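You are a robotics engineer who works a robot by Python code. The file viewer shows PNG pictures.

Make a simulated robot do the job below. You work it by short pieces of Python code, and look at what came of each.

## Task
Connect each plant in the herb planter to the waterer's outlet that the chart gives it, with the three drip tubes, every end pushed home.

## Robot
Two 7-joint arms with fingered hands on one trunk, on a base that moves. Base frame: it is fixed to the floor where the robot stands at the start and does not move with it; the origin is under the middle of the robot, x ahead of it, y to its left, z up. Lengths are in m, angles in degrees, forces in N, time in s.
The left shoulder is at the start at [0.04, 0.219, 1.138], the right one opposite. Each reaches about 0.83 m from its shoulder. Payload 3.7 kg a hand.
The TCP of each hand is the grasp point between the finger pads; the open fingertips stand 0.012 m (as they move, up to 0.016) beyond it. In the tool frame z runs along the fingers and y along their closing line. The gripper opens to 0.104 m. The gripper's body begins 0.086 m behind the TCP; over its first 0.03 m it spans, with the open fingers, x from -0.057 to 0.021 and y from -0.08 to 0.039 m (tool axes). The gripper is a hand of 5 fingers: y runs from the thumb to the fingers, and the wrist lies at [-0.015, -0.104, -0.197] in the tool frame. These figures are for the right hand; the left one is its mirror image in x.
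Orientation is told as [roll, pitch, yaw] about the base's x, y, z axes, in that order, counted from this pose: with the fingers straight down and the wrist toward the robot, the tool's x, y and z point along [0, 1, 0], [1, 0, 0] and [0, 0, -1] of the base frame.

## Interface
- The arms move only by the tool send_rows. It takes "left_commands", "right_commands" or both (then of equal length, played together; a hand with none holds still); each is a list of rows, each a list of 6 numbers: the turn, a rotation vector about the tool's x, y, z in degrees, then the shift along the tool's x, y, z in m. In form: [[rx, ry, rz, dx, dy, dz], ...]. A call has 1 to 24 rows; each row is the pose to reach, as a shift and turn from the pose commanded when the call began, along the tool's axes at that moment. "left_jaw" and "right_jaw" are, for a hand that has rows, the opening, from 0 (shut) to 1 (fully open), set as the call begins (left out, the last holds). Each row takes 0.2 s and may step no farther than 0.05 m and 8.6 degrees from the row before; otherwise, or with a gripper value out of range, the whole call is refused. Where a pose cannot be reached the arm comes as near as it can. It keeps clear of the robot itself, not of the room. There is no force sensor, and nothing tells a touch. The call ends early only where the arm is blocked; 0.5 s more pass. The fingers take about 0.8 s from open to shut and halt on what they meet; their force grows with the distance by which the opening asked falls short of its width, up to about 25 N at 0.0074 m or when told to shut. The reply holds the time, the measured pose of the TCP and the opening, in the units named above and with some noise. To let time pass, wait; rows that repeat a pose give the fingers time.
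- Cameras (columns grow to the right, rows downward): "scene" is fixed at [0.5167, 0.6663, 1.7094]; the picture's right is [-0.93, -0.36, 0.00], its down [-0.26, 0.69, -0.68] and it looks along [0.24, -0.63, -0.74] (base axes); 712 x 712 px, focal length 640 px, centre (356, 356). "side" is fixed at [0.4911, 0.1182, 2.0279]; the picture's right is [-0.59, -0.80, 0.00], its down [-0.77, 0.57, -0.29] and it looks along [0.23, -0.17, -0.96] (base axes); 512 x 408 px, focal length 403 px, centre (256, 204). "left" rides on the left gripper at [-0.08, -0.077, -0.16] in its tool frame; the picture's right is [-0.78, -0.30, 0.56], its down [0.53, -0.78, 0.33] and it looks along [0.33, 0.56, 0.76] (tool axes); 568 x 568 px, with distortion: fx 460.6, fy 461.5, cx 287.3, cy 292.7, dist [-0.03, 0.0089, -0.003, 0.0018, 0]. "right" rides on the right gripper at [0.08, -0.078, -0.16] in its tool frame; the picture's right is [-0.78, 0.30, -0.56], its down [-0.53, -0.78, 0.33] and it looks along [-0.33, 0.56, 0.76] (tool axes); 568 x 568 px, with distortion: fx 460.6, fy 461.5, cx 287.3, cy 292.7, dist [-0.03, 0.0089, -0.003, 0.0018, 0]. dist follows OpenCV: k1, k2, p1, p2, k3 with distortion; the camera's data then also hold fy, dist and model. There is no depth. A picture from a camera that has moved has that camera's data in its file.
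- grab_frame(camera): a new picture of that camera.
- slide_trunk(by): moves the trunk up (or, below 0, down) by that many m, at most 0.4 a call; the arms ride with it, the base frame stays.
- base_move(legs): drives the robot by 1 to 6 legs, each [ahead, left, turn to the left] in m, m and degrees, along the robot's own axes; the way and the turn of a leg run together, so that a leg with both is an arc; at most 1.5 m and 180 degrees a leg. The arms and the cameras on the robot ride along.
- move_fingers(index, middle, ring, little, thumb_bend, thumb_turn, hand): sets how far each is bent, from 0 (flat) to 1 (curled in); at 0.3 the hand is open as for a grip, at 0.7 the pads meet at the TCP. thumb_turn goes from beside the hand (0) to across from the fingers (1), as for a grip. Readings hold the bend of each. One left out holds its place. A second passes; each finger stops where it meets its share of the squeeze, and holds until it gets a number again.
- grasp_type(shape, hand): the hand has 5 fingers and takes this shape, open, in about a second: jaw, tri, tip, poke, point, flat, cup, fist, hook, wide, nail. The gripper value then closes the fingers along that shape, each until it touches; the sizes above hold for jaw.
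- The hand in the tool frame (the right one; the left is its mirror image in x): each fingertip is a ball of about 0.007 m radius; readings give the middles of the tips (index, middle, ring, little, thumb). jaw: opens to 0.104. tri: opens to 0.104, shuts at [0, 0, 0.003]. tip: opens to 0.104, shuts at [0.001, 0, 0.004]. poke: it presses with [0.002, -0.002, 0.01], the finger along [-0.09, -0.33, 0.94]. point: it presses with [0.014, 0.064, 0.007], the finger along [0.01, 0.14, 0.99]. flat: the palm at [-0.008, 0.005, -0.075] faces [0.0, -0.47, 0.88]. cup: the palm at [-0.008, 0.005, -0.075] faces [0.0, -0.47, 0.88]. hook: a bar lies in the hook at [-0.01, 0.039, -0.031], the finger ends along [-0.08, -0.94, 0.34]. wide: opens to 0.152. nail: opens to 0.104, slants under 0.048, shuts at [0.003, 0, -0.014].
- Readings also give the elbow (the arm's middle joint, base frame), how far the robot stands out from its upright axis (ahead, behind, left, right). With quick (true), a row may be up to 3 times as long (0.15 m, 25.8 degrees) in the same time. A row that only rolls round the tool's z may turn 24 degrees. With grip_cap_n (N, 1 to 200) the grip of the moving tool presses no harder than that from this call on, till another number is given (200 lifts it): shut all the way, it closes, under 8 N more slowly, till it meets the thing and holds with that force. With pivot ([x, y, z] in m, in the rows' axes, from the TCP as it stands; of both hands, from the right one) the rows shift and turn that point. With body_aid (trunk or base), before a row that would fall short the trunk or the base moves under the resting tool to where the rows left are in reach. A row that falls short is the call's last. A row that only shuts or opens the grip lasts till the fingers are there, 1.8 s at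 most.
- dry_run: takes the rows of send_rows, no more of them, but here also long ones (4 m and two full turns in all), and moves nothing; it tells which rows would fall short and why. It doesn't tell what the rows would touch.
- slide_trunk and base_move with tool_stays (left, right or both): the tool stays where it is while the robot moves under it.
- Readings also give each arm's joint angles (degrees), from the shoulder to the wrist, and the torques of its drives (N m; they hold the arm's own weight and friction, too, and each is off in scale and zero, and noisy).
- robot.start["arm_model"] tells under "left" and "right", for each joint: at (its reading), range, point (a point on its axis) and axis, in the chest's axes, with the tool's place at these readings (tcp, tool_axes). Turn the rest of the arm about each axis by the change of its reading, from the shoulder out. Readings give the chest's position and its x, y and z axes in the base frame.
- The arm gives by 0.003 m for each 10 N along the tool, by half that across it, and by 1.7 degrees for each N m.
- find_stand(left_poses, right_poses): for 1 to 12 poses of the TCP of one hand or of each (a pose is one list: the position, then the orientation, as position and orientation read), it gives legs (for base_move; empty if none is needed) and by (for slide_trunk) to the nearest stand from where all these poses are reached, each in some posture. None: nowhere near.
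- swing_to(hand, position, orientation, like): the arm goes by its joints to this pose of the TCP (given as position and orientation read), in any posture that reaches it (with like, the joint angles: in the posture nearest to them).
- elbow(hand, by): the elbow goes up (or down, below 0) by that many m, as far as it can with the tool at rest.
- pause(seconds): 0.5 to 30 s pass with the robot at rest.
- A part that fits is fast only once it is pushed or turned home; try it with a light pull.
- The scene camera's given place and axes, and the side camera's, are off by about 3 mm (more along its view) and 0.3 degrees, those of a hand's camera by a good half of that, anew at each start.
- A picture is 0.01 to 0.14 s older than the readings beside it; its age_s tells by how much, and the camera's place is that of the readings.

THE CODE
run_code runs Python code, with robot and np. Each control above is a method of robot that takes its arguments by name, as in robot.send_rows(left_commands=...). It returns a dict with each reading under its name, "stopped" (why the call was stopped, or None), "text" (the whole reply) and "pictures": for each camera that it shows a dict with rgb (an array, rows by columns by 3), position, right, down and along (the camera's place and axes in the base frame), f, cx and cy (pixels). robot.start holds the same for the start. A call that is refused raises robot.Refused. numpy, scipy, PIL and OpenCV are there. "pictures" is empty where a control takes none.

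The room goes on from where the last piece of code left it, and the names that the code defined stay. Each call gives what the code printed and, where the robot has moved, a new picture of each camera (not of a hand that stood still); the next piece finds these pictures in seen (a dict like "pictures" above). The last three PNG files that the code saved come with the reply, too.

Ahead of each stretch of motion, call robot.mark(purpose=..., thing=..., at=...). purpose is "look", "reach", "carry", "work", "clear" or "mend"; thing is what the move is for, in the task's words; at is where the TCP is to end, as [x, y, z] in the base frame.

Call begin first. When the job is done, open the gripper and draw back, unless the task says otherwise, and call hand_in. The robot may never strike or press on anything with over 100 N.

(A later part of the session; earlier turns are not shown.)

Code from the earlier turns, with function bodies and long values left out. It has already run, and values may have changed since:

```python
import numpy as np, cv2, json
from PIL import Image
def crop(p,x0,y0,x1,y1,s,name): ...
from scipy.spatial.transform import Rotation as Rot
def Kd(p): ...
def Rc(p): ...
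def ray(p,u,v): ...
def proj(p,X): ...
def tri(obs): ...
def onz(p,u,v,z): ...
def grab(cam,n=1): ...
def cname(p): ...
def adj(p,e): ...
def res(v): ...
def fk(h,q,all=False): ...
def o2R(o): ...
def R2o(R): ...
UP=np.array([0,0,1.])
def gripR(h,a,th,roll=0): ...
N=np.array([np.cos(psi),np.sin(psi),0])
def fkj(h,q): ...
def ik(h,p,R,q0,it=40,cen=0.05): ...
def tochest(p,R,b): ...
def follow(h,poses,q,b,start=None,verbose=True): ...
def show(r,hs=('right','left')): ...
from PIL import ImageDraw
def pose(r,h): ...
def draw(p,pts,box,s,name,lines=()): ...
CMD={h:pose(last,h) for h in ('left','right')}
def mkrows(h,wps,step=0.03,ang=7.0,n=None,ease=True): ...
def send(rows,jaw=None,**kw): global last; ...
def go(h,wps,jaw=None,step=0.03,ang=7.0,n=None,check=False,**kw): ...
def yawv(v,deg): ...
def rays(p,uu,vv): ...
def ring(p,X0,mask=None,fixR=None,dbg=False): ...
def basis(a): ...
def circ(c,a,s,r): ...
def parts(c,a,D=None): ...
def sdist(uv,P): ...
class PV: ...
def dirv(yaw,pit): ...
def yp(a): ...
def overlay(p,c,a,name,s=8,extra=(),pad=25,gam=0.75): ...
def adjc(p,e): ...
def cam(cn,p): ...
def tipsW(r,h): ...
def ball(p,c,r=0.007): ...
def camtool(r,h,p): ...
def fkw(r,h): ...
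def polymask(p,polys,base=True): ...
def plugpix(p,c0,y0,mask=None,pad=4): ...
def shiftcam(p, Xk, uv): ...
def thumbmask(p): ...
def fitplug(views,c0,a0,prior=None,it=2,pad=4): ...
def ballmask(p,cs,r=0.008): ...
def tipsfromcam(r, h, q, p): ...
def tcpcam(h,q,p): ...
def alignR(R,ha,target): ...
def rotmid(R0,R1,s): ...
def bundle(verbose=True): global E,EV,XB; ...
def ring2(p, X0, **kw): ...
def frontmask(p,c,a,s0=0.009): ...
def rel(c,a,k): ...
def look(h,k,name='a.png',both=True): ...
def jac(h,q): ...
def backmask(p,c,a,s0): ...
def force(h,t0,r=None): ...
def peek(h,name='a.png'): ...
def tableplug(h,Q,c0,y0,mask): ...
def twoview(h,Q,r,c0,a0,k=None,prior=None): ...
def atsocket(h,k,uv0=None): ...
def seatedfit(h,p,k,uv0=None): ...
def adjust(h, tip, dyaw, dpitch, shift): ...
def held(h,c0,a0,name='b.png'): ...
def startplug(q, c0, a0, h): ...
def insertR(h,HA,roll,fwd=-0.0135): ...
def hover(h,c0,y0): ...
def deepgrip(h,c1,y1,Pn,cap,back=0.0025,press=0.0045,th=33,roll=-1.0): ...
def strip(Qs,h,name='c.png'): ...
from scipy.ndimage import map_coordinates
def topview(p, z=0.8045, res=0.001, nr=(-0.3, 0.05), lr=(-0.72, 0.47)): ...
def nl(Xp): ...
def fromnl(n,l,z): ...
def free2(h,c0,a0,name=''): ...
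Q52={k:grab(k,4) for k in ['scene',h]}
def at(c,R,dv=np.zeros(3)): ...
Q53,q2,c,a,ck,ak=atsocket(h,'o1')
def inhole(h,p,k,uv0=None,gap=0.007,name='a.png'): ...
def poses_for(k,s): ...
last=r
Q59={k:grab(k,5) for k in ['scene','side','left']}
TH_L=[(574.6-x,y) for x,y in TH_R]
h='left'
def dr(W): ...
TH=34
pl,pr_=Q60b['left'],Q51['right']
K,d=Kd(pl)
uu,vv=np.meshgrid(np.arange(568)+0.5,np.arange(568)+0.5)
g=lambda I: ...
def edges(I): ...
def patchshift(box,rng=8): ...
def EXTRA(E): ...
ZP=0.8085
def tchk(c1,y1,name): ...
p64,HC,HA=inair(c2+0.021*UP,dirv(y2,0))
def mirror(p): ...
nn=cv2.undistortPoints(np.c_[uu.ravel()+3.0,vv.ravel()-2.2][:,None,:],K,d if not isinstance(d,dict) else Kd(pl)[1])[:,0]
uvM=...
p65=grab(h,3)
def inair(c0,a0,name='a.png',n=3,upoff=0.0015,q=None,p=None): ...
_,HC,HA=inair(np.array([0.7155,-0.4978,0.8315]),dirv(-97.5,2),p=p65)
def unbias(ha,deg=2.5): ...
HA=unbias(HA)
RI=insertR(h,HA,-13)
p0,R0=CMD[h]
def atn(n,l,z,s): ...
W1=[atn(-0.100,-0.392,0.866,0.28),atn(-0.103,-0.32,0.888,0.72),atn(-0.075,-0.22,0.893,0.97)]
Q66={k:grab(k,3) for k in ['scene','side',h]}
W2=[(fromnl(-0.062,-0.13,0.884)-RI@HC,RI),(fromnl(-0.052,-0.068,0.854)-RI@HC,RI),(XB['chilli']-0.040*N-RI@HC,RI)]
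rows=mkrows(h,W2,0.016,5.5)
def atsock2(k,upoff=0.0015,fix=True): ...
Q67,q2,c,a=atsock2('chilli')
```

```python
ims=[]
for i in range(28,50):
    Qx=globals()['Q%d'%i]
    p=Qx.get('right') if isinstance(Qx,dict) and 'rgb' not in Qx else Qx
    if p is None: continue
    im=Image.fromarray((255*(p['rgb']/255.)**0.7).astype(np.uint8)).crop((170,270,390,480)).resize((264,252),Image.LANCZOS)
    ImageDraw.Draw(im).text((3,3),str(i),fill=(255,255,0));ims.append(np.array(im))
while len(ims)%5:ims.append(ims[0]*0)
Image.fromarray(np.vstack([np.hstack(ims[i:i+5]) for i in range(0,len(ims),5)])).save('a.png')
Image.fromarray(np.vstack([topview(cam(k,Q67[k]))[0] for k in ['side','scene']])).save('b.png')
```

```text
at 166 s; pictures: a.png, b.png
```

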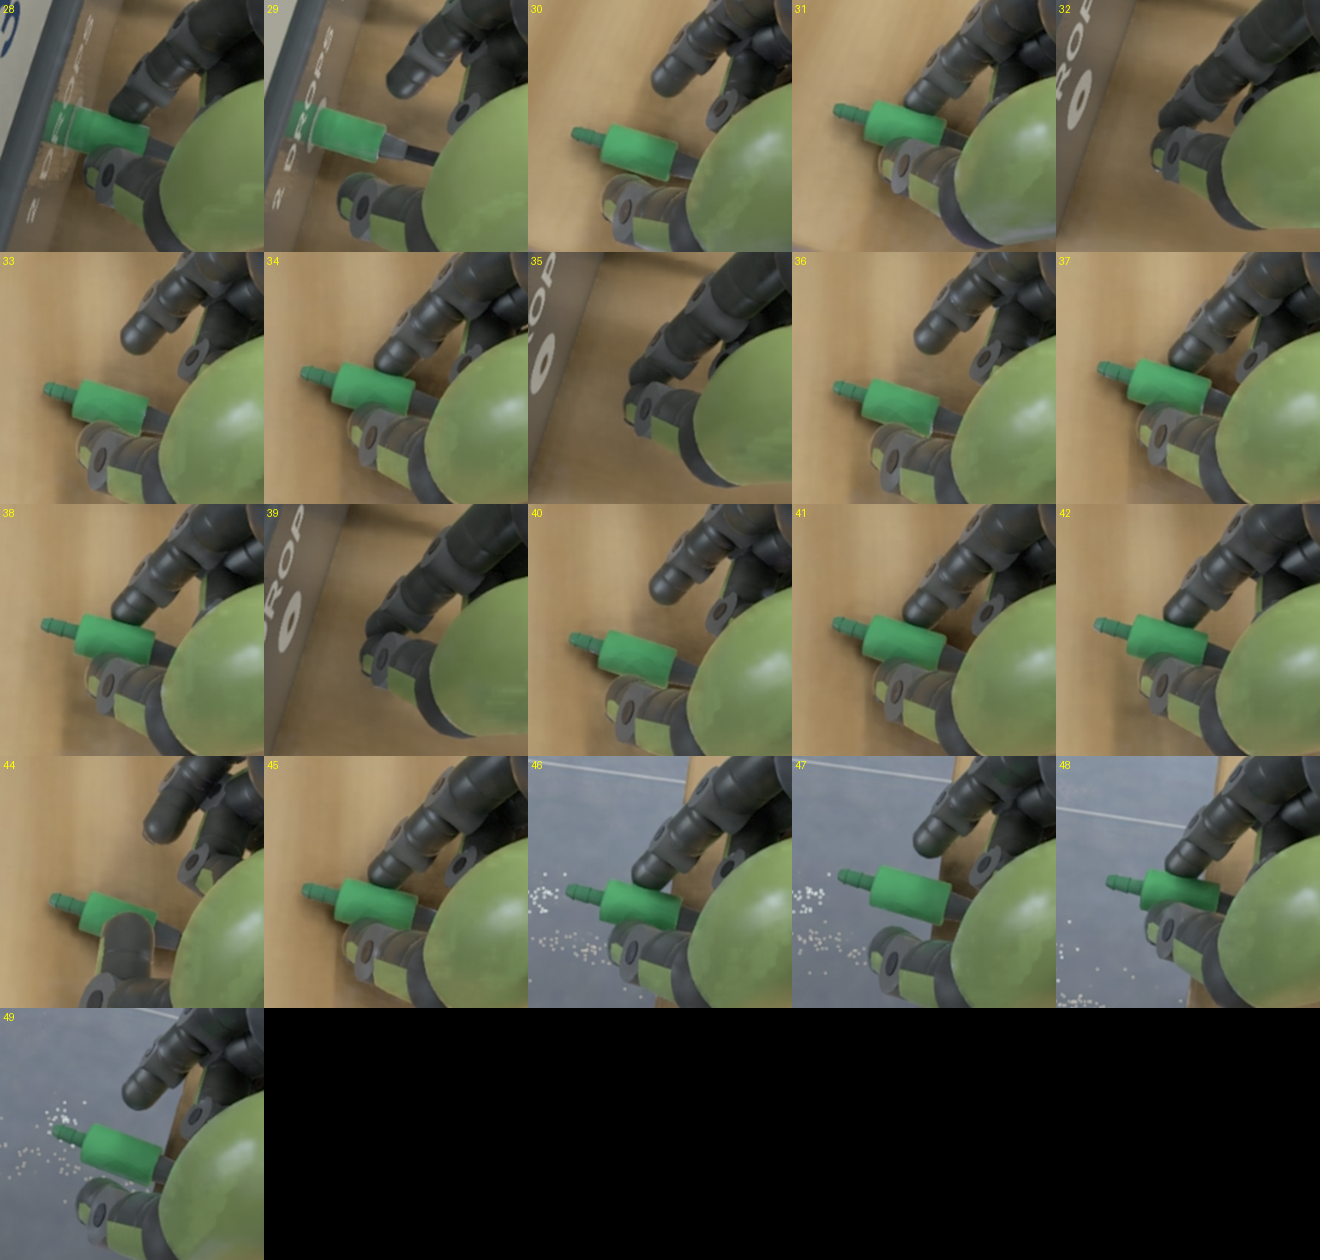

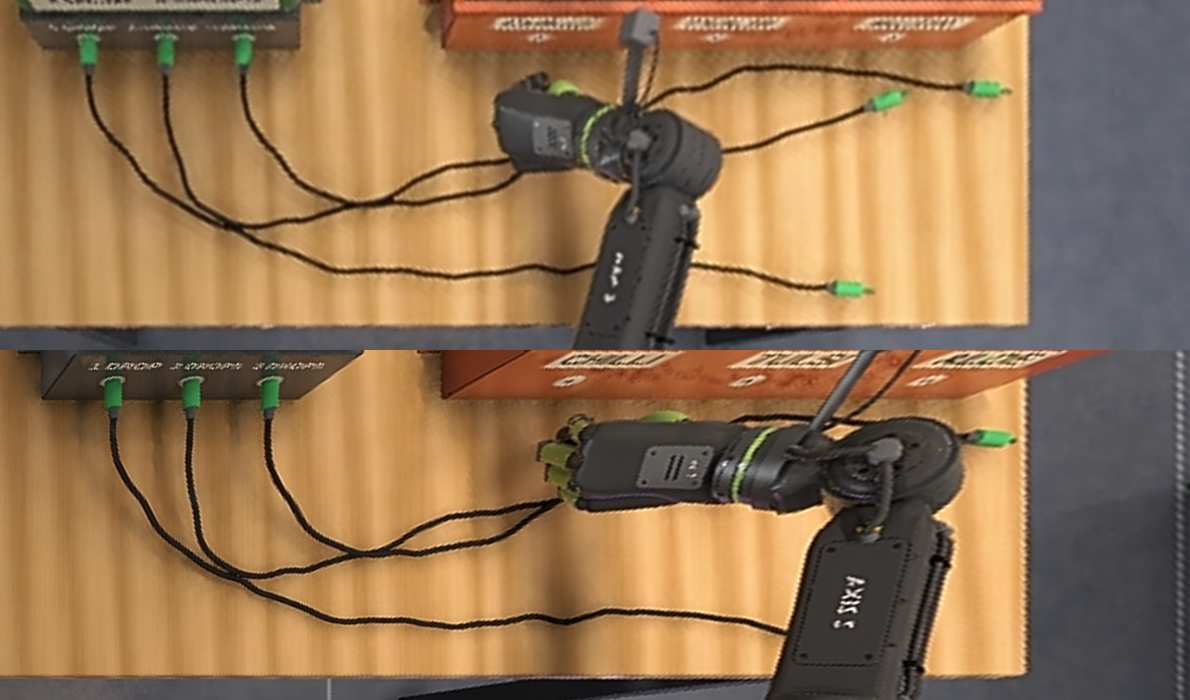

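```python
qd=cam('side',Q67['side'])
uv,cB,yB=plugpix(qd,fromnl(-0.051,-0.414,ZP),-75);print(cB,nl(cB),yB)
# front edge from the side and scene pictures
for k in ['side','scene']:
    q=cam(k,Q59[k])
    for l in (-0.1,-0.2,-0.3,-0.4,-0.5):
        ns=np.arange(-0.262,-0.295,-0.0005);uv=proj(q,[fromnl(n,l+dl,0.8015) for n in ns for dl in (-0.01,-0.005,0,0.005,0.01)])-0.5
        v=map_coordinates(q['rgb'][...,0].astype(float)-q['rgb'][...,2],[uv[:,1],uv[:,0]],order=1).reshape(len(ns),-1).mean(1)
        print(k,l,'%.4f'%ns[np.argmin(np.abs(v-(v[:6].mean()+v[-6:].mean())/2))],end=' | ')
    print()
Rp=gripR(h,dirv(yB,0),TH,-1.0)
off=np.array([-0.0003,-0.0012,0.0036])
ph=cB-0.002*dirv(yB,0)+0.020*UP-Rp@off
p0,R0=CMD[h]
W=[(fromnl(-0.085,-0.13,0.872),rotmid(R0,Rp,0.15)),(fromnl(-0.085,-0.34,0.868),rotmid(R0,Rp,0.9)),(ph,Rp)]
cE=fromnl(-0.276,-0.305,ZP)
RE=gripR(h,dirv(-121,0),TH,-1.0);RE2=gripR(h,dirv(-121,0),TH,16.0)
dr(W+[(cE+0.015*UP-RE@off,RE),(cE-0.003*UP-RE2@off,RE2),(cE+0.06*UP+0.03*N,RE2),(fromnl(-0.1,-0.2,0.89),rotmid(RE2,RI,0.8)),(XB['chilli']-0.04*N,RI)])
follow(h,[('hover',ph,Rp),('edge',cE-RE@off,RE),('roll',cE-RE2@off,RE2),('mid',fromnl(-0.1,-0.2,0.89),rotmid(RE2,RI,0.8)),('ins',XB['chilli']-0.04*N,RI)],last['left_joint angles'],(0.1237,-0.541,0.3,1.147))
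```

```text
[ 0.7293 -0.4947  0.8085] [-0.0522 -0.4117] -76.22149725977017
side -0.1 -0.2755 | side -0.2 -0.2750 | side -0.3 -0.2760 | side -0.4 -0.2755 | side -0.5 -0.2750 | 
scene -0.1 -0.2755 | scene -0.2 -0.2755 | scene -0.3 -0.2760 | scene -0.4 -0.2760 | scene -0.5 -0.2760 | 
every row is in reach
left fingertips at the last pose, as now bent (base frame): [[0.782, -0.151, 0.851], [0.747, -0.14, 0.885], [0.729, -0.143, 0.884], [0.716, -0.143, 0.885], [0.773, -0.144, 0.845]] {'every row is in reach': '', 'left fingertips at the last pose, as now bent (base frame)': [[0.782, -0.151, 0.851], [0.747, -0.14, 0.885], [0.729, -0.143, 0.884], [0.716, -0.143, 0.885], [0.773, -0.144, 0.845]]}
   hover [ 58.  30. -72.  86.  35. -48.  88.] err 0.0000 elbow [ 0.28  0.36 -0.14] wrist [ 0.48  0.14 -0.16]
   edge [ 51.  67. -76. 106. 106. -34.  -2.] err 0.0000 elbow [ 0.15  0.5  -0.09] wrist [ 0.37  0.33 -0.18]
   roll [ 26.  68. -55. 107. 123. -25. -34.] err 0.0000 elbow [ 0.11  0.51 -0.12] wrist [ 0.34  0.36 -0.22]
   mid [ 38.  39. -36. 105.  19. -86. 112.] err 0.0000 elbow [ 0.21  0.41 -0.19] wrist [ 0.43  0.25 -0.09]
   ins [ 49.  32. -31.  68.  15. -81. 112.] err 0.0000 elbow [ 0.26  0.38 -0.17] wrist [ 0.54  0.33 -0.12]
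at 168 s; pictures: scene, side
```

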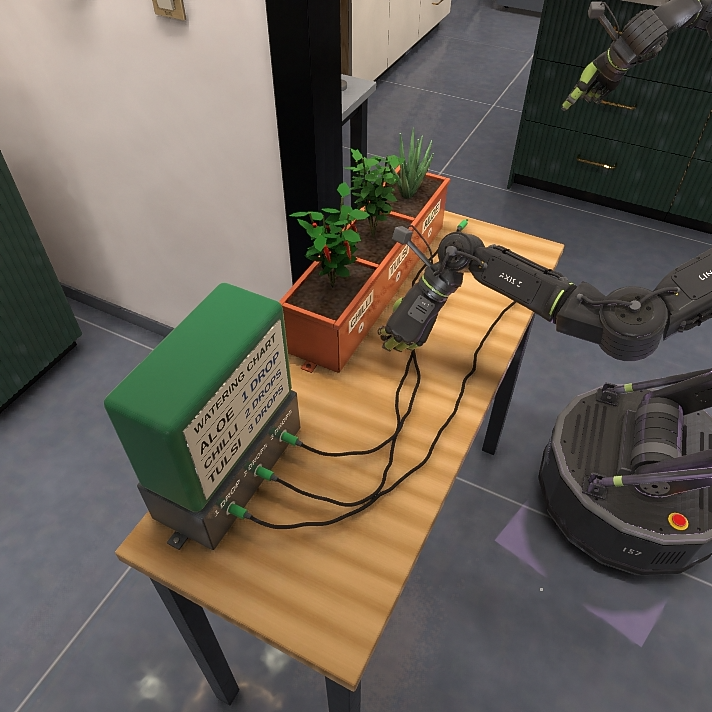

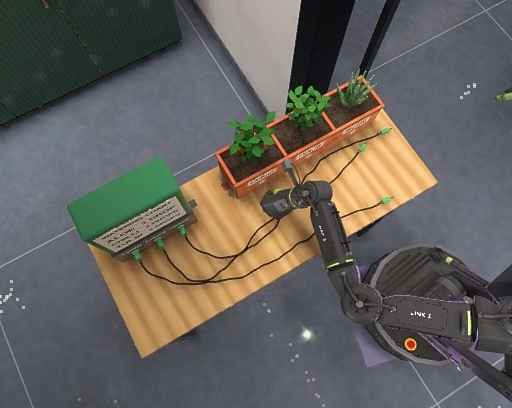

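```python
robot.mark(purpose='mend',thing='slipped end of the drip tube from outlet 2 DROPS',at=[float(x) for x in ph-0.02*UP])
r=go(h,W,jaw=0.25,step=0.032,ang=7)
Q68,c1,y1,Pn=hover(h,cB,yB)
q=cam(h,Q68[h]);T=tipsfromcam(last,h,q,Q68[h]);B=np.array(basis(dirv(y1,0)));print('tips',((B@(T[0]-c1))*1000).round(1),((B@(T[4]-c1))*1000).round(1))
```

```text
left n 17 t 171.4 stopped None pos [ 0.7254 -0.489   0.8337] dev mm [-4.1  1.3  2.4] deg [-0.05  0.19 -0.08] w 0.0264
   q [61.0, 31.3, -76.1, 87.3, 35.7, -47.1, 91.4] tq [15.56, -0.07, 5.95, 2.16, -0.58, 0.83, 0.04] tips [0.0005, 0.0197, 0.0037] [-0.0002, -0.0212, 0.0033] chest [0.1234, -0.5405, 1.1486]
[ 0.7302 -0.495   0.8085] -75.85106640204614 [ 0.7264 -0.4895  0.8346]
tips [-4.4 17.2 22.4] [ -4.5 -23.7  23.9]
at 171 s; pictures: scene, left, side, a.png
```

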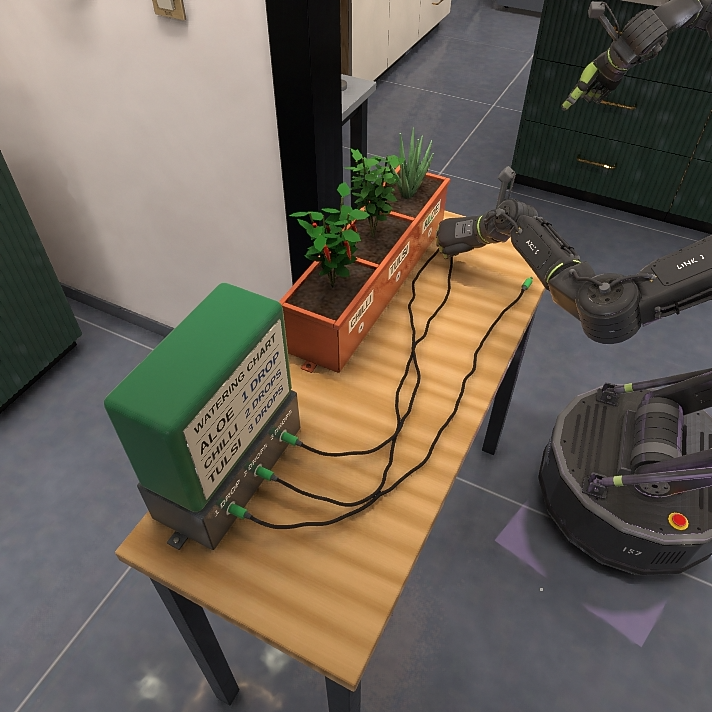

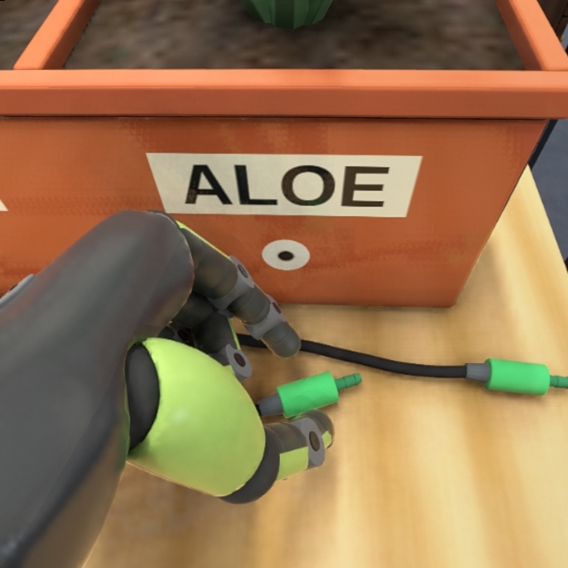

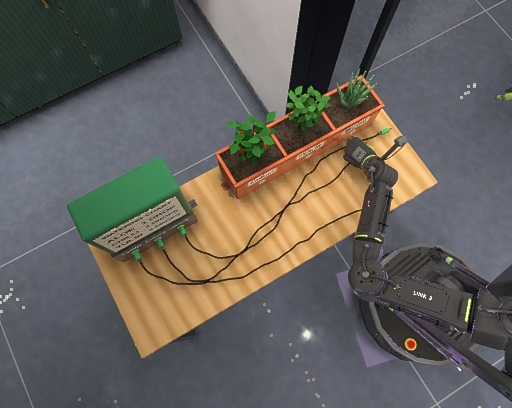

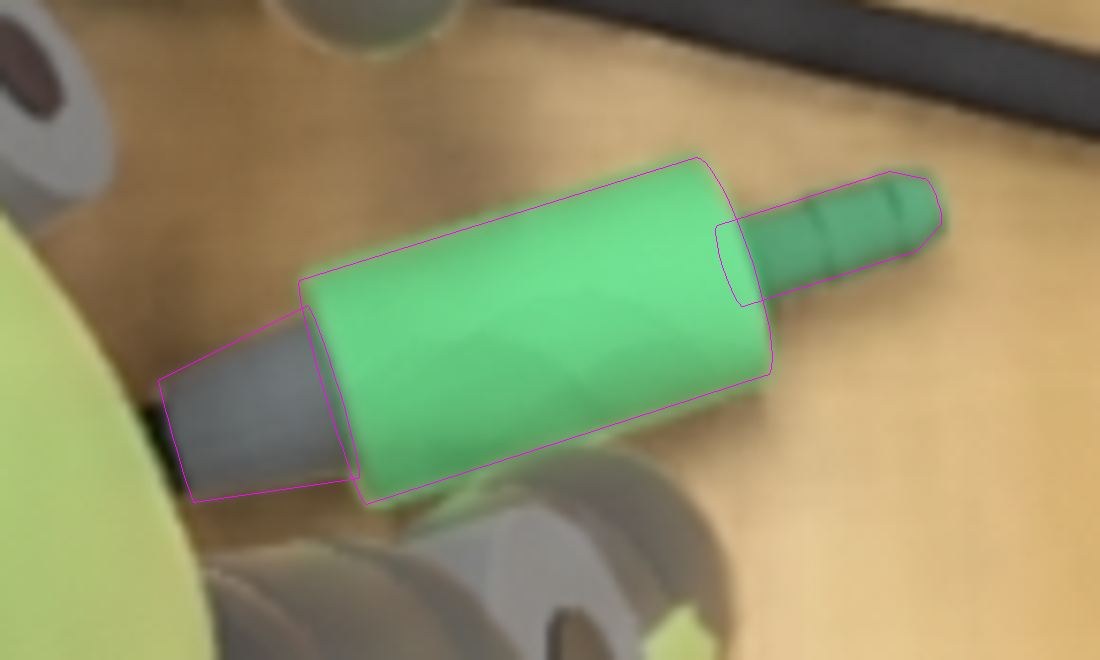

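```python
for uv in [(245,340),(300,346),(330,352),(360,359)]:
    X=onz(q,*uv,0.804);print((B@(X-c1)*1000).round(1))
```

```text
[-20.2  39.5  -4.5]
[ 5.6 27.3 -4.5]
[18.9 19.3 -4.5]
[31.7 10.9 -4.5]
at 171 s; pictures: none, as the robot has not moved
```

```python
def tablepinch(c1,y1,Pn,back=0.003,lift=(0,0.004,0.011,0.017),roll=-1.0):
    aC=dirv(y1,0);RC=gripR(h,aC,TH,roll)
    tg=c1-back*aC+0.0008*UP-RC@off;print((tg-Pn)*1000)
    p0,R0=CMD[h];dl=tg-Pn;tq=np.array(last[h+'_joint torques'])
    r=go(h,[(p0+dl*[1,1,0.5],RC),(p0+dl,RC)],n=3);force(h,tq)
    r=send({h:np.zeros((1,6))},{h:0.0},grip_cap_n=1.5)
    p0,R0=CMD[h];r=go(h,[(p0-0.003*UP,R0)],n=2);force(h,tq)
    p,c2,y2=tchk(c1,y1,'b.png')
    p0,R0=CMD[h]
    rows=np.array([np.r_[0,0,0,R0.T@(z*UP)] for z in (0,)+tuple(lift)])
    r=send({h:rows},{h:0.0},grip_cap_n=25)
    return p,c2,y2
p69,c2,y2=tablepinch(c1,y1,Pn)
p70,HC,HA=inair(c2+0.011*UP,dirv(y2,0))
```

```text
[  3.8044  -0.0829 -22.5269]
left n 3 t 172.5 stopped None pos [ 0.7327 -0.4893  0.8133] dev mm [-0.6  1.1  4.5] deg [-0.17 -0.15  0.15] w 0.0267
   q [58.9, 29.6, -76.0, 83.3, 33.6, -44.4, 91.4] tq [13.3, 0.1, 3.96, 1.51, -0.24, 0.2, -0.15] tips [-0.0009, 0.0191, 0.0043] [-0.0002, -0.0212, 0.0033] chest [0.1232, -0.5411, 1.1474]
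force n,l,up [-2.1  0.4 -3.7]
left n 1 t 173.2 stopped None pos [ 0.7328 -0.4907  0.8124] dev mm [-0.5 -0.3  3.6] deg [-0.14 -0.24  0.15] w 0.0122
   q [60.1, 29.8, -77.6, 83.5, 33.7, -44.0, 92.8] tq [12.87, 0.41, 3.62, 2.61, -0.02, 0.22, -0.09] tips [-0.0008, 0.0139, 0.0048] [0.0, -0.0144, 0.0033] chest [0.1223, -0.5408, 1.1476]
left n 2 t 173.8 stopped None pos [ 0.733  -0.4909  0.8122] dev mm [-0.3 -0.5  6.4] deg [-0.22 -0.36  0.16] w 0.0112
   q [60.1, 29.7, -77.6, 83.3, 33.6, -43.8, 92.8] tq [11.49, -0.4, 2.93, 1.36, -0.06, -0.08, -0.22] tips [-0.0007, 0.0133, 0.0046] [0.0, -0.0144, 0.0033] chest [0.1221, -0.5408, 1.1476]
force n,l,up [-2.3 -0.1 -6.4]
[ 0.7302 -0.4953  0.8085] -81.78862132550228 tips [-2.6 16.7  1.6] [ -1.  -11.    2.5]
left n 5 t 175.3 stopped None pos [ 0.733  -0.4892  0.8249] dev mm [-0.3  1.2  2.1] deg [0.1  0.02 0.15] w 0.0106
   q [61.2, 30.4, -77.1, 85.0, 35.2, -45.9, 92.1] tq [16.78, 0.37, 5.69, 2.33, -0.42, 0.86, -0.04] tips [-0.0012, 0.0106, 0.0042] [0.0002, -0.0114, 0.0023] chest [0.1235, -0.5426, 1.1473]
plug [ 0.7322 -0.4923  0.8209] yaw -77.2 pitch 3.4 sd [0.04 0.03 0.05 0.   0.26] tip [ 0.7381 -0.5181  0.8224]
tips in plug frame (axial,left,up) mm [-0.4 11.1  0.9] [ -2.  -10.9   2.2]
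in hand [-0.7261 -0.5047  5.2332] [-0.8599 -0.0262  0.5097]
at 175 s; pictures: scene, left, side, b.png, a.png
```

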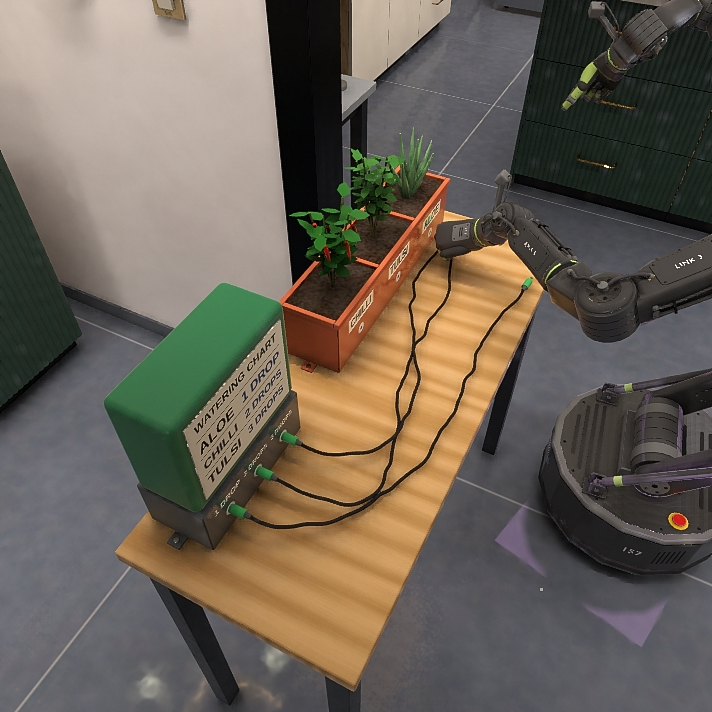

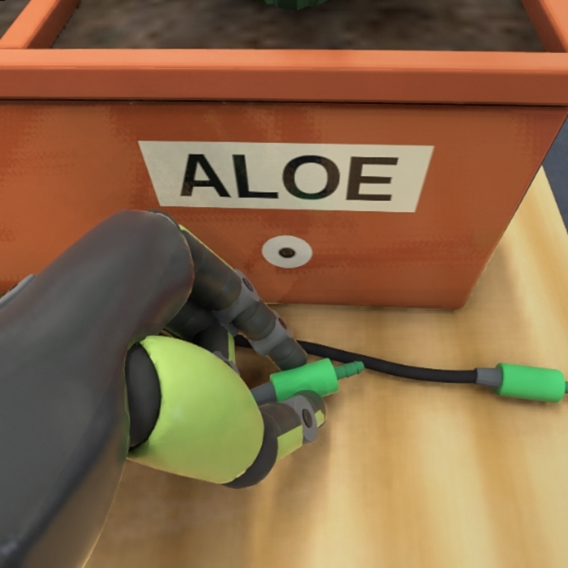

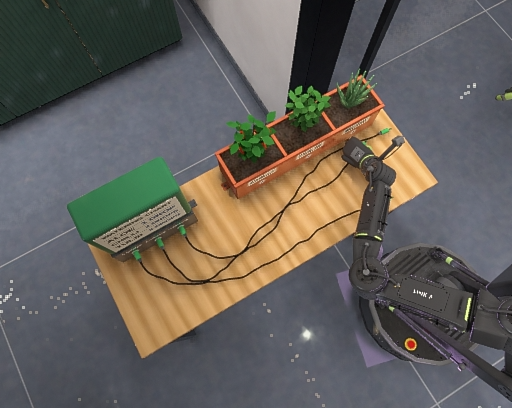

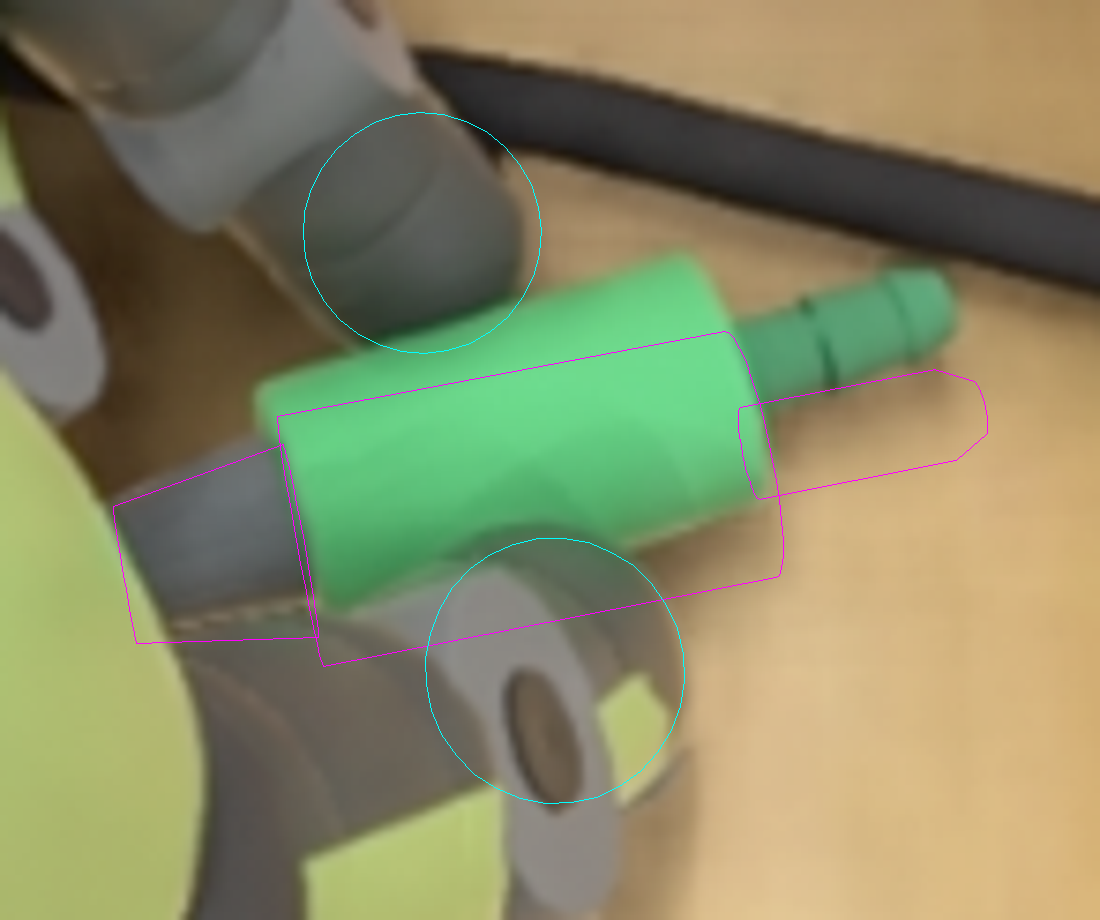

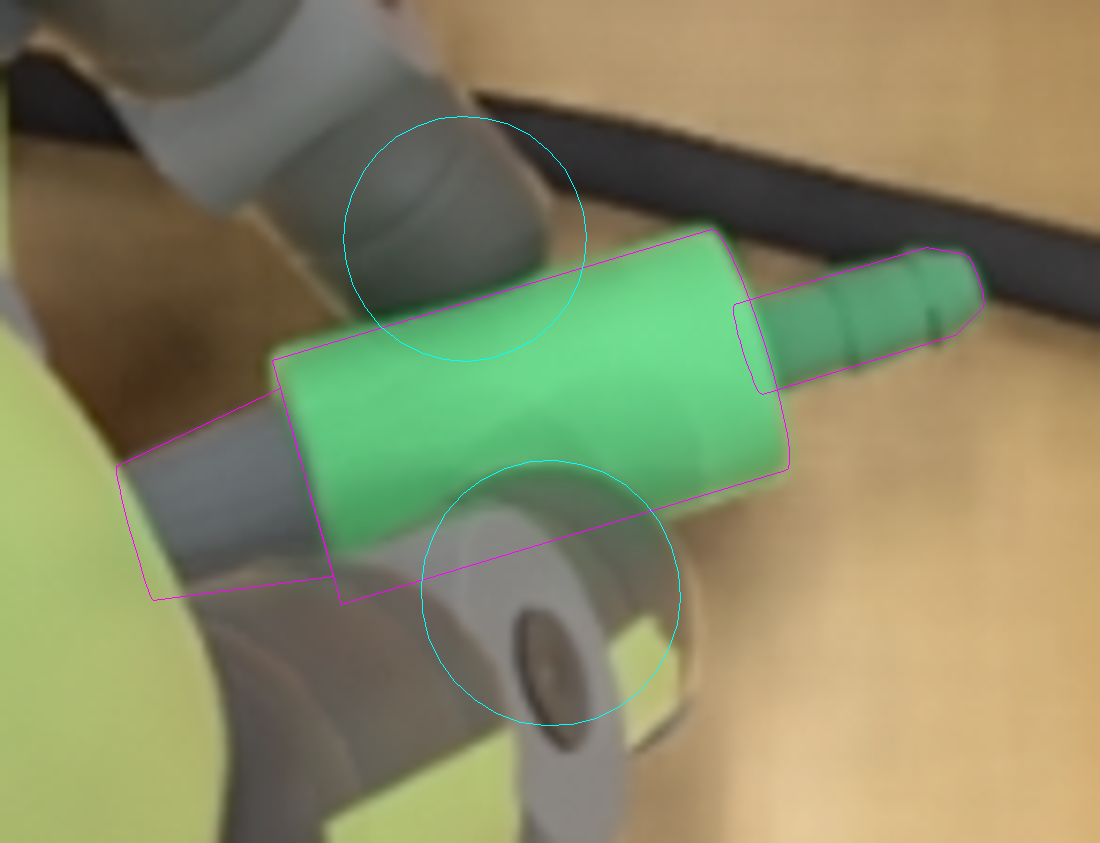

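```python
p0,R0=CMD[h]
RE=gripR(h,dirv(-120,0),TH,-1.0)
def atR(n,l,z,R): return (fromnl(n,l,z)-R@HC,R)
W=[atR(-0.10,-0.402,0.828,rotmid(R0,RE,0.3)),atR(-0.19,-0.372,0.832,rotmid(R0,RE,0.8)),atR(-0.25,-0.338,0.828,RE),atR(-0.2725,-0.326,0.8125,RE)]
robot.mark(purpose='mend',thing='end of the drip tube from outlet 2 DROPS, to the table edge for a deeper grip',at=[float(x) for x in W[-1][0]])
rows=mkrows(h,W,0.018,5.5);print(len(rows))
r=send({h:rows})
Pn,Rn=pose(r,h)
p71,hc,ha=inair(Pn+Rn@HC,Rn@HA)
q=cam(h,p71);Pn,Rn=tcpcam(h,q,p71);c3,a3=Pn+Rn@hc,Rn@ha;print(nl(c3),c3[2])
def edge_n(q,ls,ns=np.arange(-0.262,-0.290,-0.0003)):
    for l in ls:
        uv=proj(q,[fromnl(n,l+dl,0.8015) for n in ns for dl in (-0.003,0,0.003)])-0.5
        v=map_coordinates(q['rgb'][...,0].astype(float)-q['rgb'][...,2],[uv[:,1],uv[:,0]],order=1).reshape(len(ns),-1).mean(1)
        print(l,' '.join('%d'%x for x in v[::3]))
    print(ns[::3].round(4))
edge_n(q,(-0.38,-0.40,-0.43))
```

```text
17
left n 17 t 179.0 stopped None pos [ 0.5217 -0.3805  0.8185] dev mm [-0.3  2.1  2.1] deg [0.  0.  0.2] w 0.0114
   q [59.8, 65.7, -86.1, 109.2, 101.9, -30.2, 6.0] tq [10.56, 3.14, 5.45, 2.04, 0.24, 0.75, -0.05] tips [-0.0012, 0.0106, 0.0042] [0.0005, -0.0128, 0.0031] chest [0.1225, -0.5396, 1.1466]
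plug [ 0.5177 -0.3843  0.8141] yaw -124.4 pitch 2.2 sd [0.04 0.05 0.05 0.23 0.5 ] tip [ 0.5028 -0.4061  0.8151]
tips in plug frame (axial,left,up) mm [-1.  11.1  1.4] [ -1.2 -12.4   1.8]
in hand [-0.5031 -0.5585  5.5984] [-0.846  -0.0793  0.5272]
[-0.2746 -0.3252] 0.8140826903433825
-0.38 89 89 89 88 88 87 87 86 85 85 88 91 93 89 72 51 43 41 41 41 32 7 -5 -6 -6 -6 -6 -6 -6 -6 -6 -6
-0.4 100 99 99 99 99 99 99 99 98 98 99 101 101 92 74 55 48 47 46 43 32 8 -4 -5 -4 -5 -5 -6 -8 -10 -12 -13
-0.43 79 78 78 78 78 77 78 78 78 78 81 85 88 85 71 55 48 47 45 42 27 0 -11 -11 -11 -11 -13 -16 -18 -19 -19 -20
[-0.262  -0.2629 -0.2638 -0.2647 -0.2656 -0.2665 -0.2674 -0.2683 -0.2692 -0.2701 -0.271  -0.2719 -0.2728 -0.2737 -0.2746 -0.2755 -0.2764 -0.2773 -0.2782
 -0.2791 -0.28   -0.2809 -0.2818 -0.2827 -0.2836 -0.2845 -0.2854 -0.2863 -0.2872 -0.2881 -0.289  -0.2899]
at 179 s; pictures: scene, left, side, a.png
```

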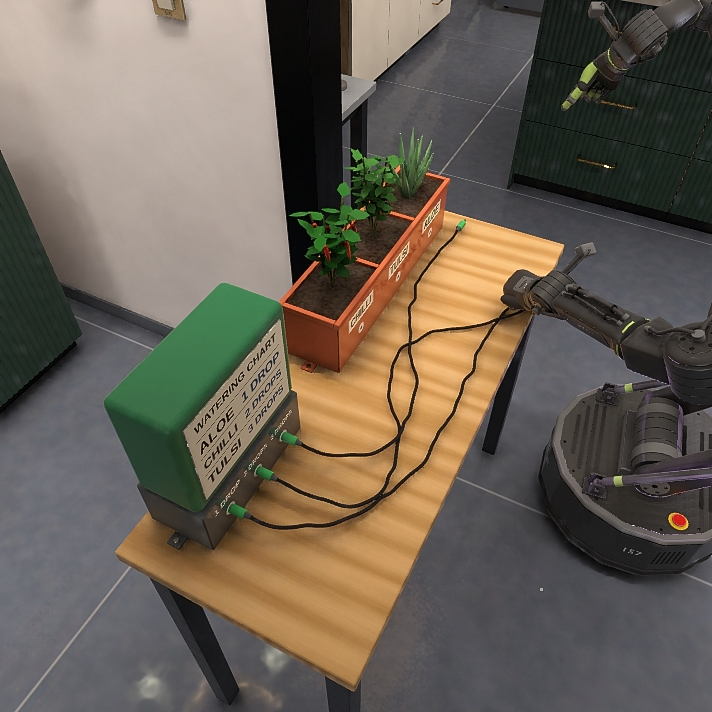

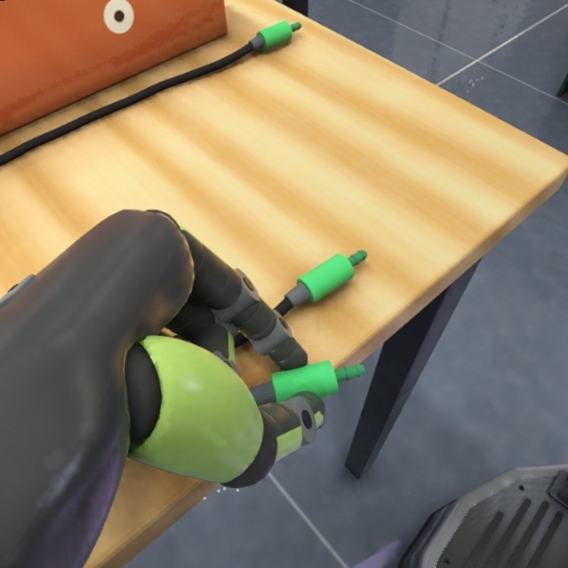

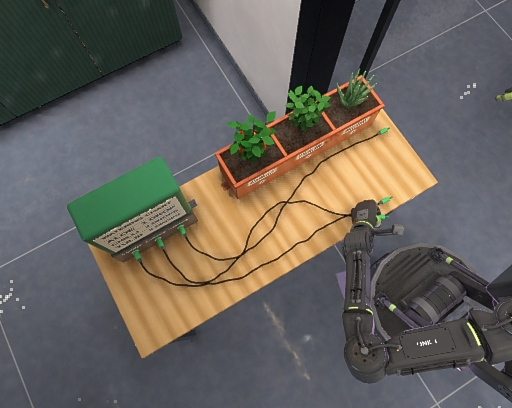

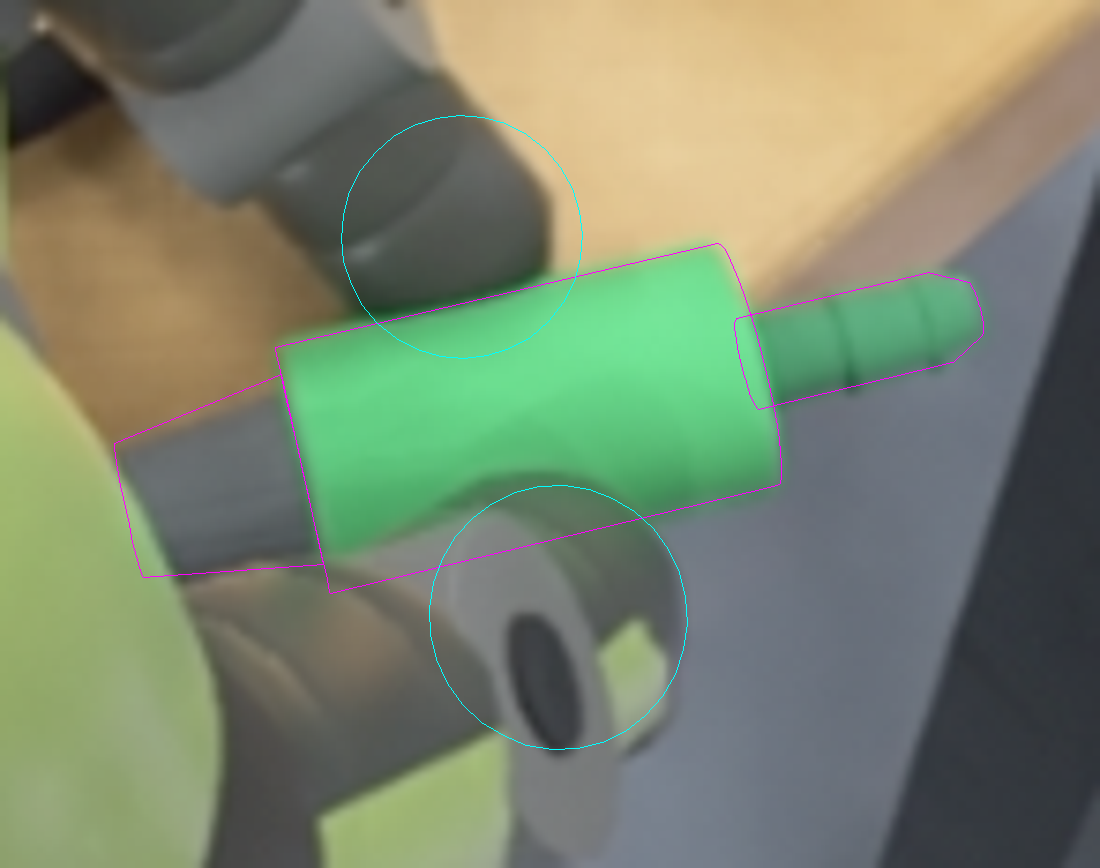

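```python
p0,R0=CMD[h];dv=p0-Pn;print('cmd-actual',dv*1000)
aE=dirv(yp(a3)[0],0)
Rw=Rot.from_rotvec(np.radians(19)*aE).as_matrix()
cT=np.r_[c3[:2],ZP]
R1=Rw@R0;P1=cT+Rw@(Pn-c3)
tq=np.array(last[h+'_joint torques'])
r=go(h,[(P1+dv+0.0005*UP,R1)],n=5);force(h,tq)
Pn,Rn=pose(r,h)
p72,hc2,ha2=inair(Pn+Rn@hc,Rn@ha)
q=cam(h,p72);Pn,Rn=tcpcam(h,q,p72);c4,a4=Pn+Rn@hc2,Rn@ha2;print(nl(c4),c4[2],yp(a4))
```

```text
cmd-actual [ 1.9315 -1.0647 -2.0069]
left n 5 t 182.6 stopped None pos [ 0.5206 -0.3806  0.8143] dev mm [-0.2  1.2  3.1] deg [-0.33 -0.23  0.22] w 0.0108
   q [33.2, 67.8, -65.2, 108.5, 132.5, -18.9, -41.2] tq [8.37, 5.81, 5.07, 2.42, 0.14, 0.41, -0.09] tips [-0.0012, 0.0106, 0.0042] [-0.0015, -0.0113, 0.0023] chest [0.1221, -0.5398, 1.1466]
force n,l,up [-3.7  3.5  1.1]
plug [ 0.5181 -0.383   0.8109] yaw -121.9 pitch 1.4 sd [0.04 0.04 0.04 0.34 0.38] tip [ 0.5041 -0.4055  0.8115]
tips in plug frame (axial,left,up) mm [-0.7 11.4  4.5] [ -0.8 -10.   -0.8]
in hand [-1.0735 -1.6281  4.9125] [-0.8321 -0.0303  0.5539]
[-0.2743 -0.3238] 0.8108503487123616 (np.float64(-121.93632003428587), np.float64(1.4265472415150526))
at 183 s; pictures: scene, left, side, a.png
```

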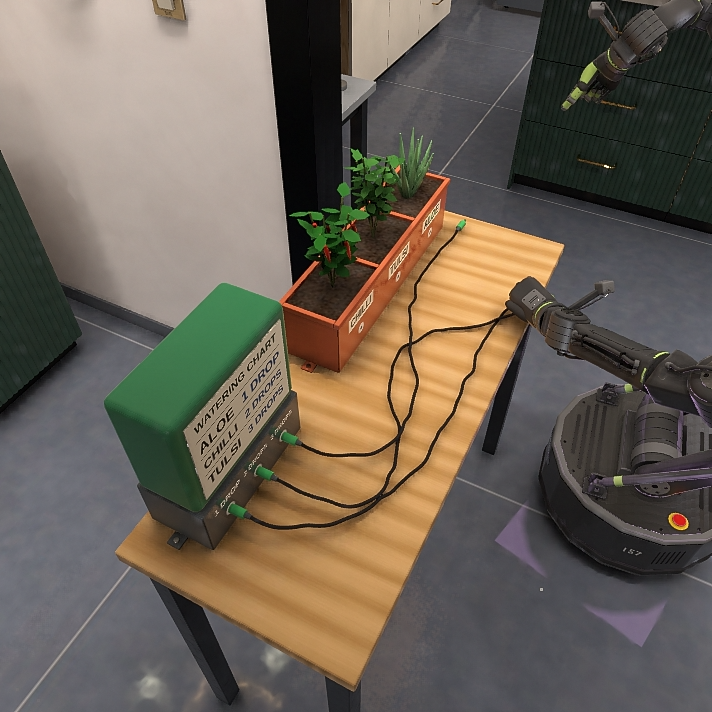

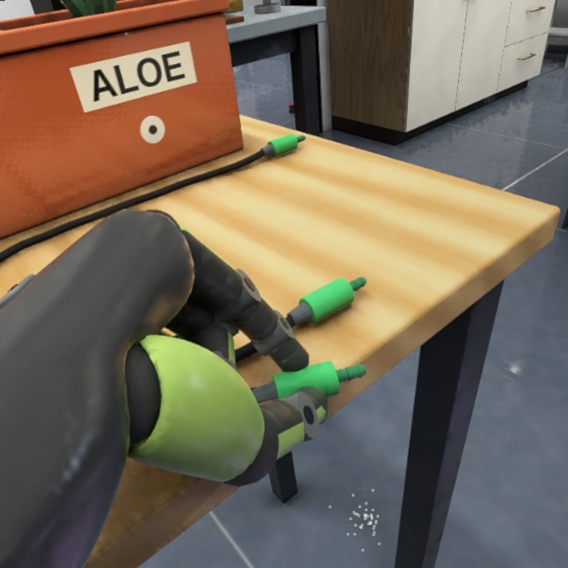

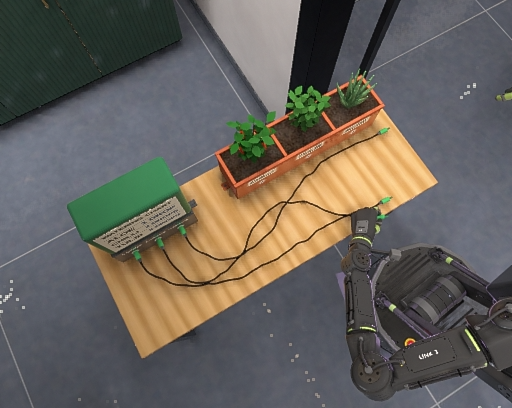

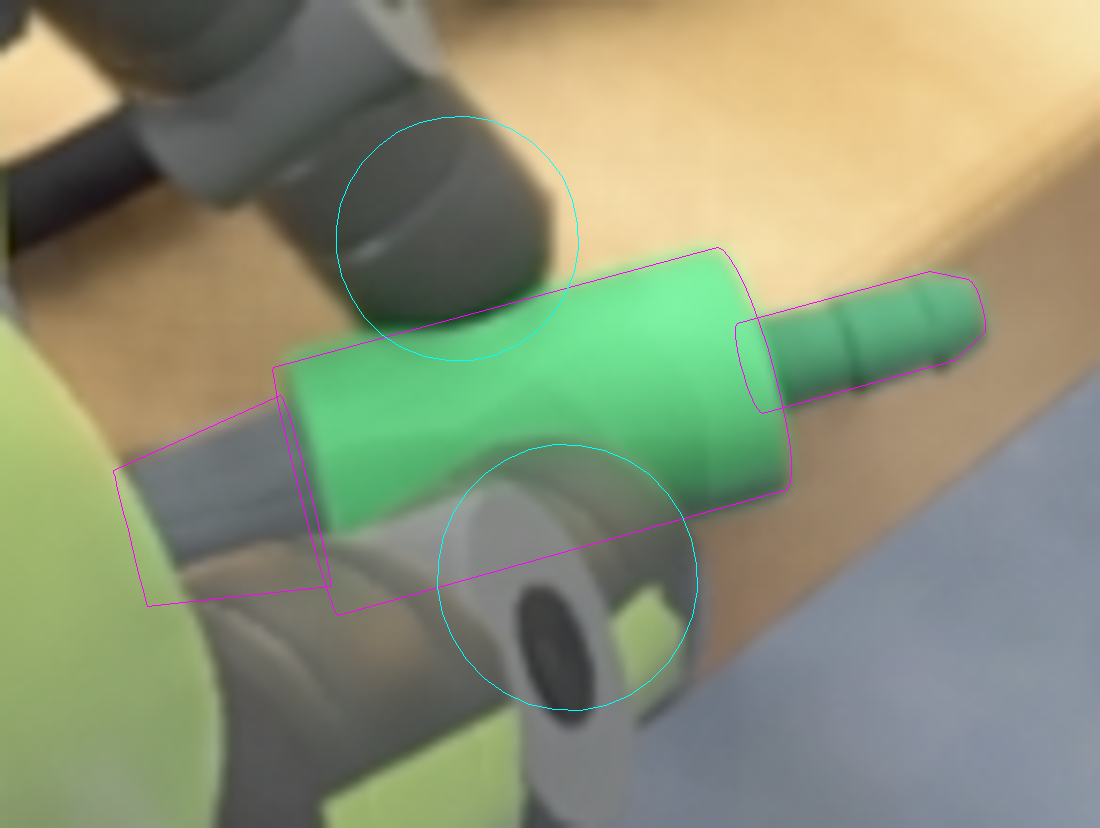

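```python
def tchk(c1,y1,name,base=True):
    p=grab(h,3);q=cam(h,p);T=tipsfromcam(last,h,q,p)
    m=ballmask(q,[T[4]],0.009)
    if base:m&=polymask(q,[TH_L])
    uv,c2,y2=plugpix(q,startplug(q,c1,dirv(y1,0),h),y1,mask=m);B=np.array(basis(dirv(y2,0)));print(c2,nl(c2),y2,'tips',((B@(T[0]-c2))*1000).round(1),((B@(T[4]-c2))*1000).round(1))
    Pn,Rn=tcpcam(h,q,p);dn=Rn@np.array([np.sin(np.radians(TH)),0,np.cos(np.radians(TH))]);mid=(T[0]+T[4])/2
    e=np.array([(mid-c2)@dirv(y2,0),(mid-c2)@Rn[:,1],-(mid-c2)@dn]);print('mid rel plug (axial,y,out-of-hand up)',(e*1000).round(1))
    overlay(q,c2,dirv(y2,0),name,extra=[ball(q,T[0]),ball(q,T[4])],pad=15);return p,c2,y2,e,dn
p73,c4,y4,e,dn=tchk(np.r_[c4[:2],ZP],-122,'b.png')
p0,R0=CMD[h];a4=dirv(y4,0)
dl=(e[2]+0.003)*dn+(-0.002-e[0])*a4
print(dl*1000)
assert np.linalg.norm(dl)<0.009
tq=np.array(last[h+'_joint torques'])
rows=np.array([np.r_[0,0,0,R0.T@(dl*s)] for s in (0,0.15,0.65,1)])
r=send({h:rows},{h:0.19});force(h,tq)
p74,c5,y5,e,dn=tchk(c4,y4,'a.png',base=False)
```

```text
[ 0.5216 -0.3889  0.8085] [-0.2703 -0.3293] -139.10085237284707 tips [-2.4  5.8 12.1] [  3.8 -14.6   6.7]
mid rel plug (axial,y,out-of-hand up) [ 0.7 -1.1 10.3]
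[  5.5137  -0.7388 -12.6344]
Traceback (most recent call last):
  File "code109", line 13, in <module>
    assert np.linalg.norm(dl)<0.009
           ^^^^^^^^^^^^^^^^^^^^^^^^
AssertionError
at 183 s; pictures: b.png
```

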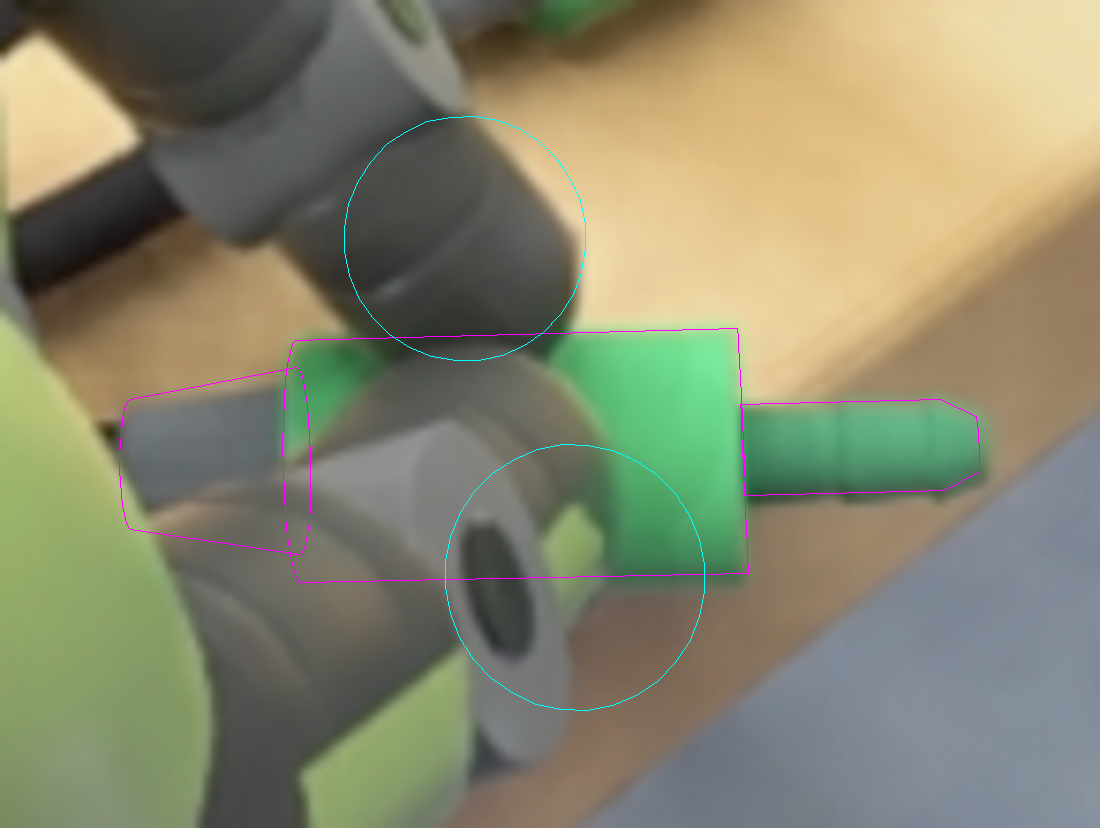

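```python
q=cam(h,p73);print(tcpcam(h,q,p73)[0],tcpcam(h,cam(h,p72),p72)[0],CMD[h][0])
Q74={k:grab(k,3) for k in ['scene','side',h]};q=cam(h,Q74[h]);print(tcpcam(h,q,Q74[h])[0])
crop(Q74[h],200,250,420,470,5,'a.png');crop(Q74['side'],340,180,420,250,12,'b.png')
d=robot.dry_run(left_commands=[[0,0,0,0,0,0]]);print(d['text'])
```

```text
[ 0.5195 -0.3833  0.8198] [ 0.5204 -0.38    0.8146] [ 0.5208 -0.3818  0.8112]
[ 0.5195 -0.3833  0.8198]
every row is in reach
left fingertips at the last pose, as now bent (base frame): [[0.526, -0.387, 0.813], [0.527, -0.338, 0.853], [0.535, -0.322, 0.849], [0.54, -0.311, 0.845], [0.515, -0.378, 0.811]]
at 183 s; pictures: scene, left, side, a.png, b.png
```

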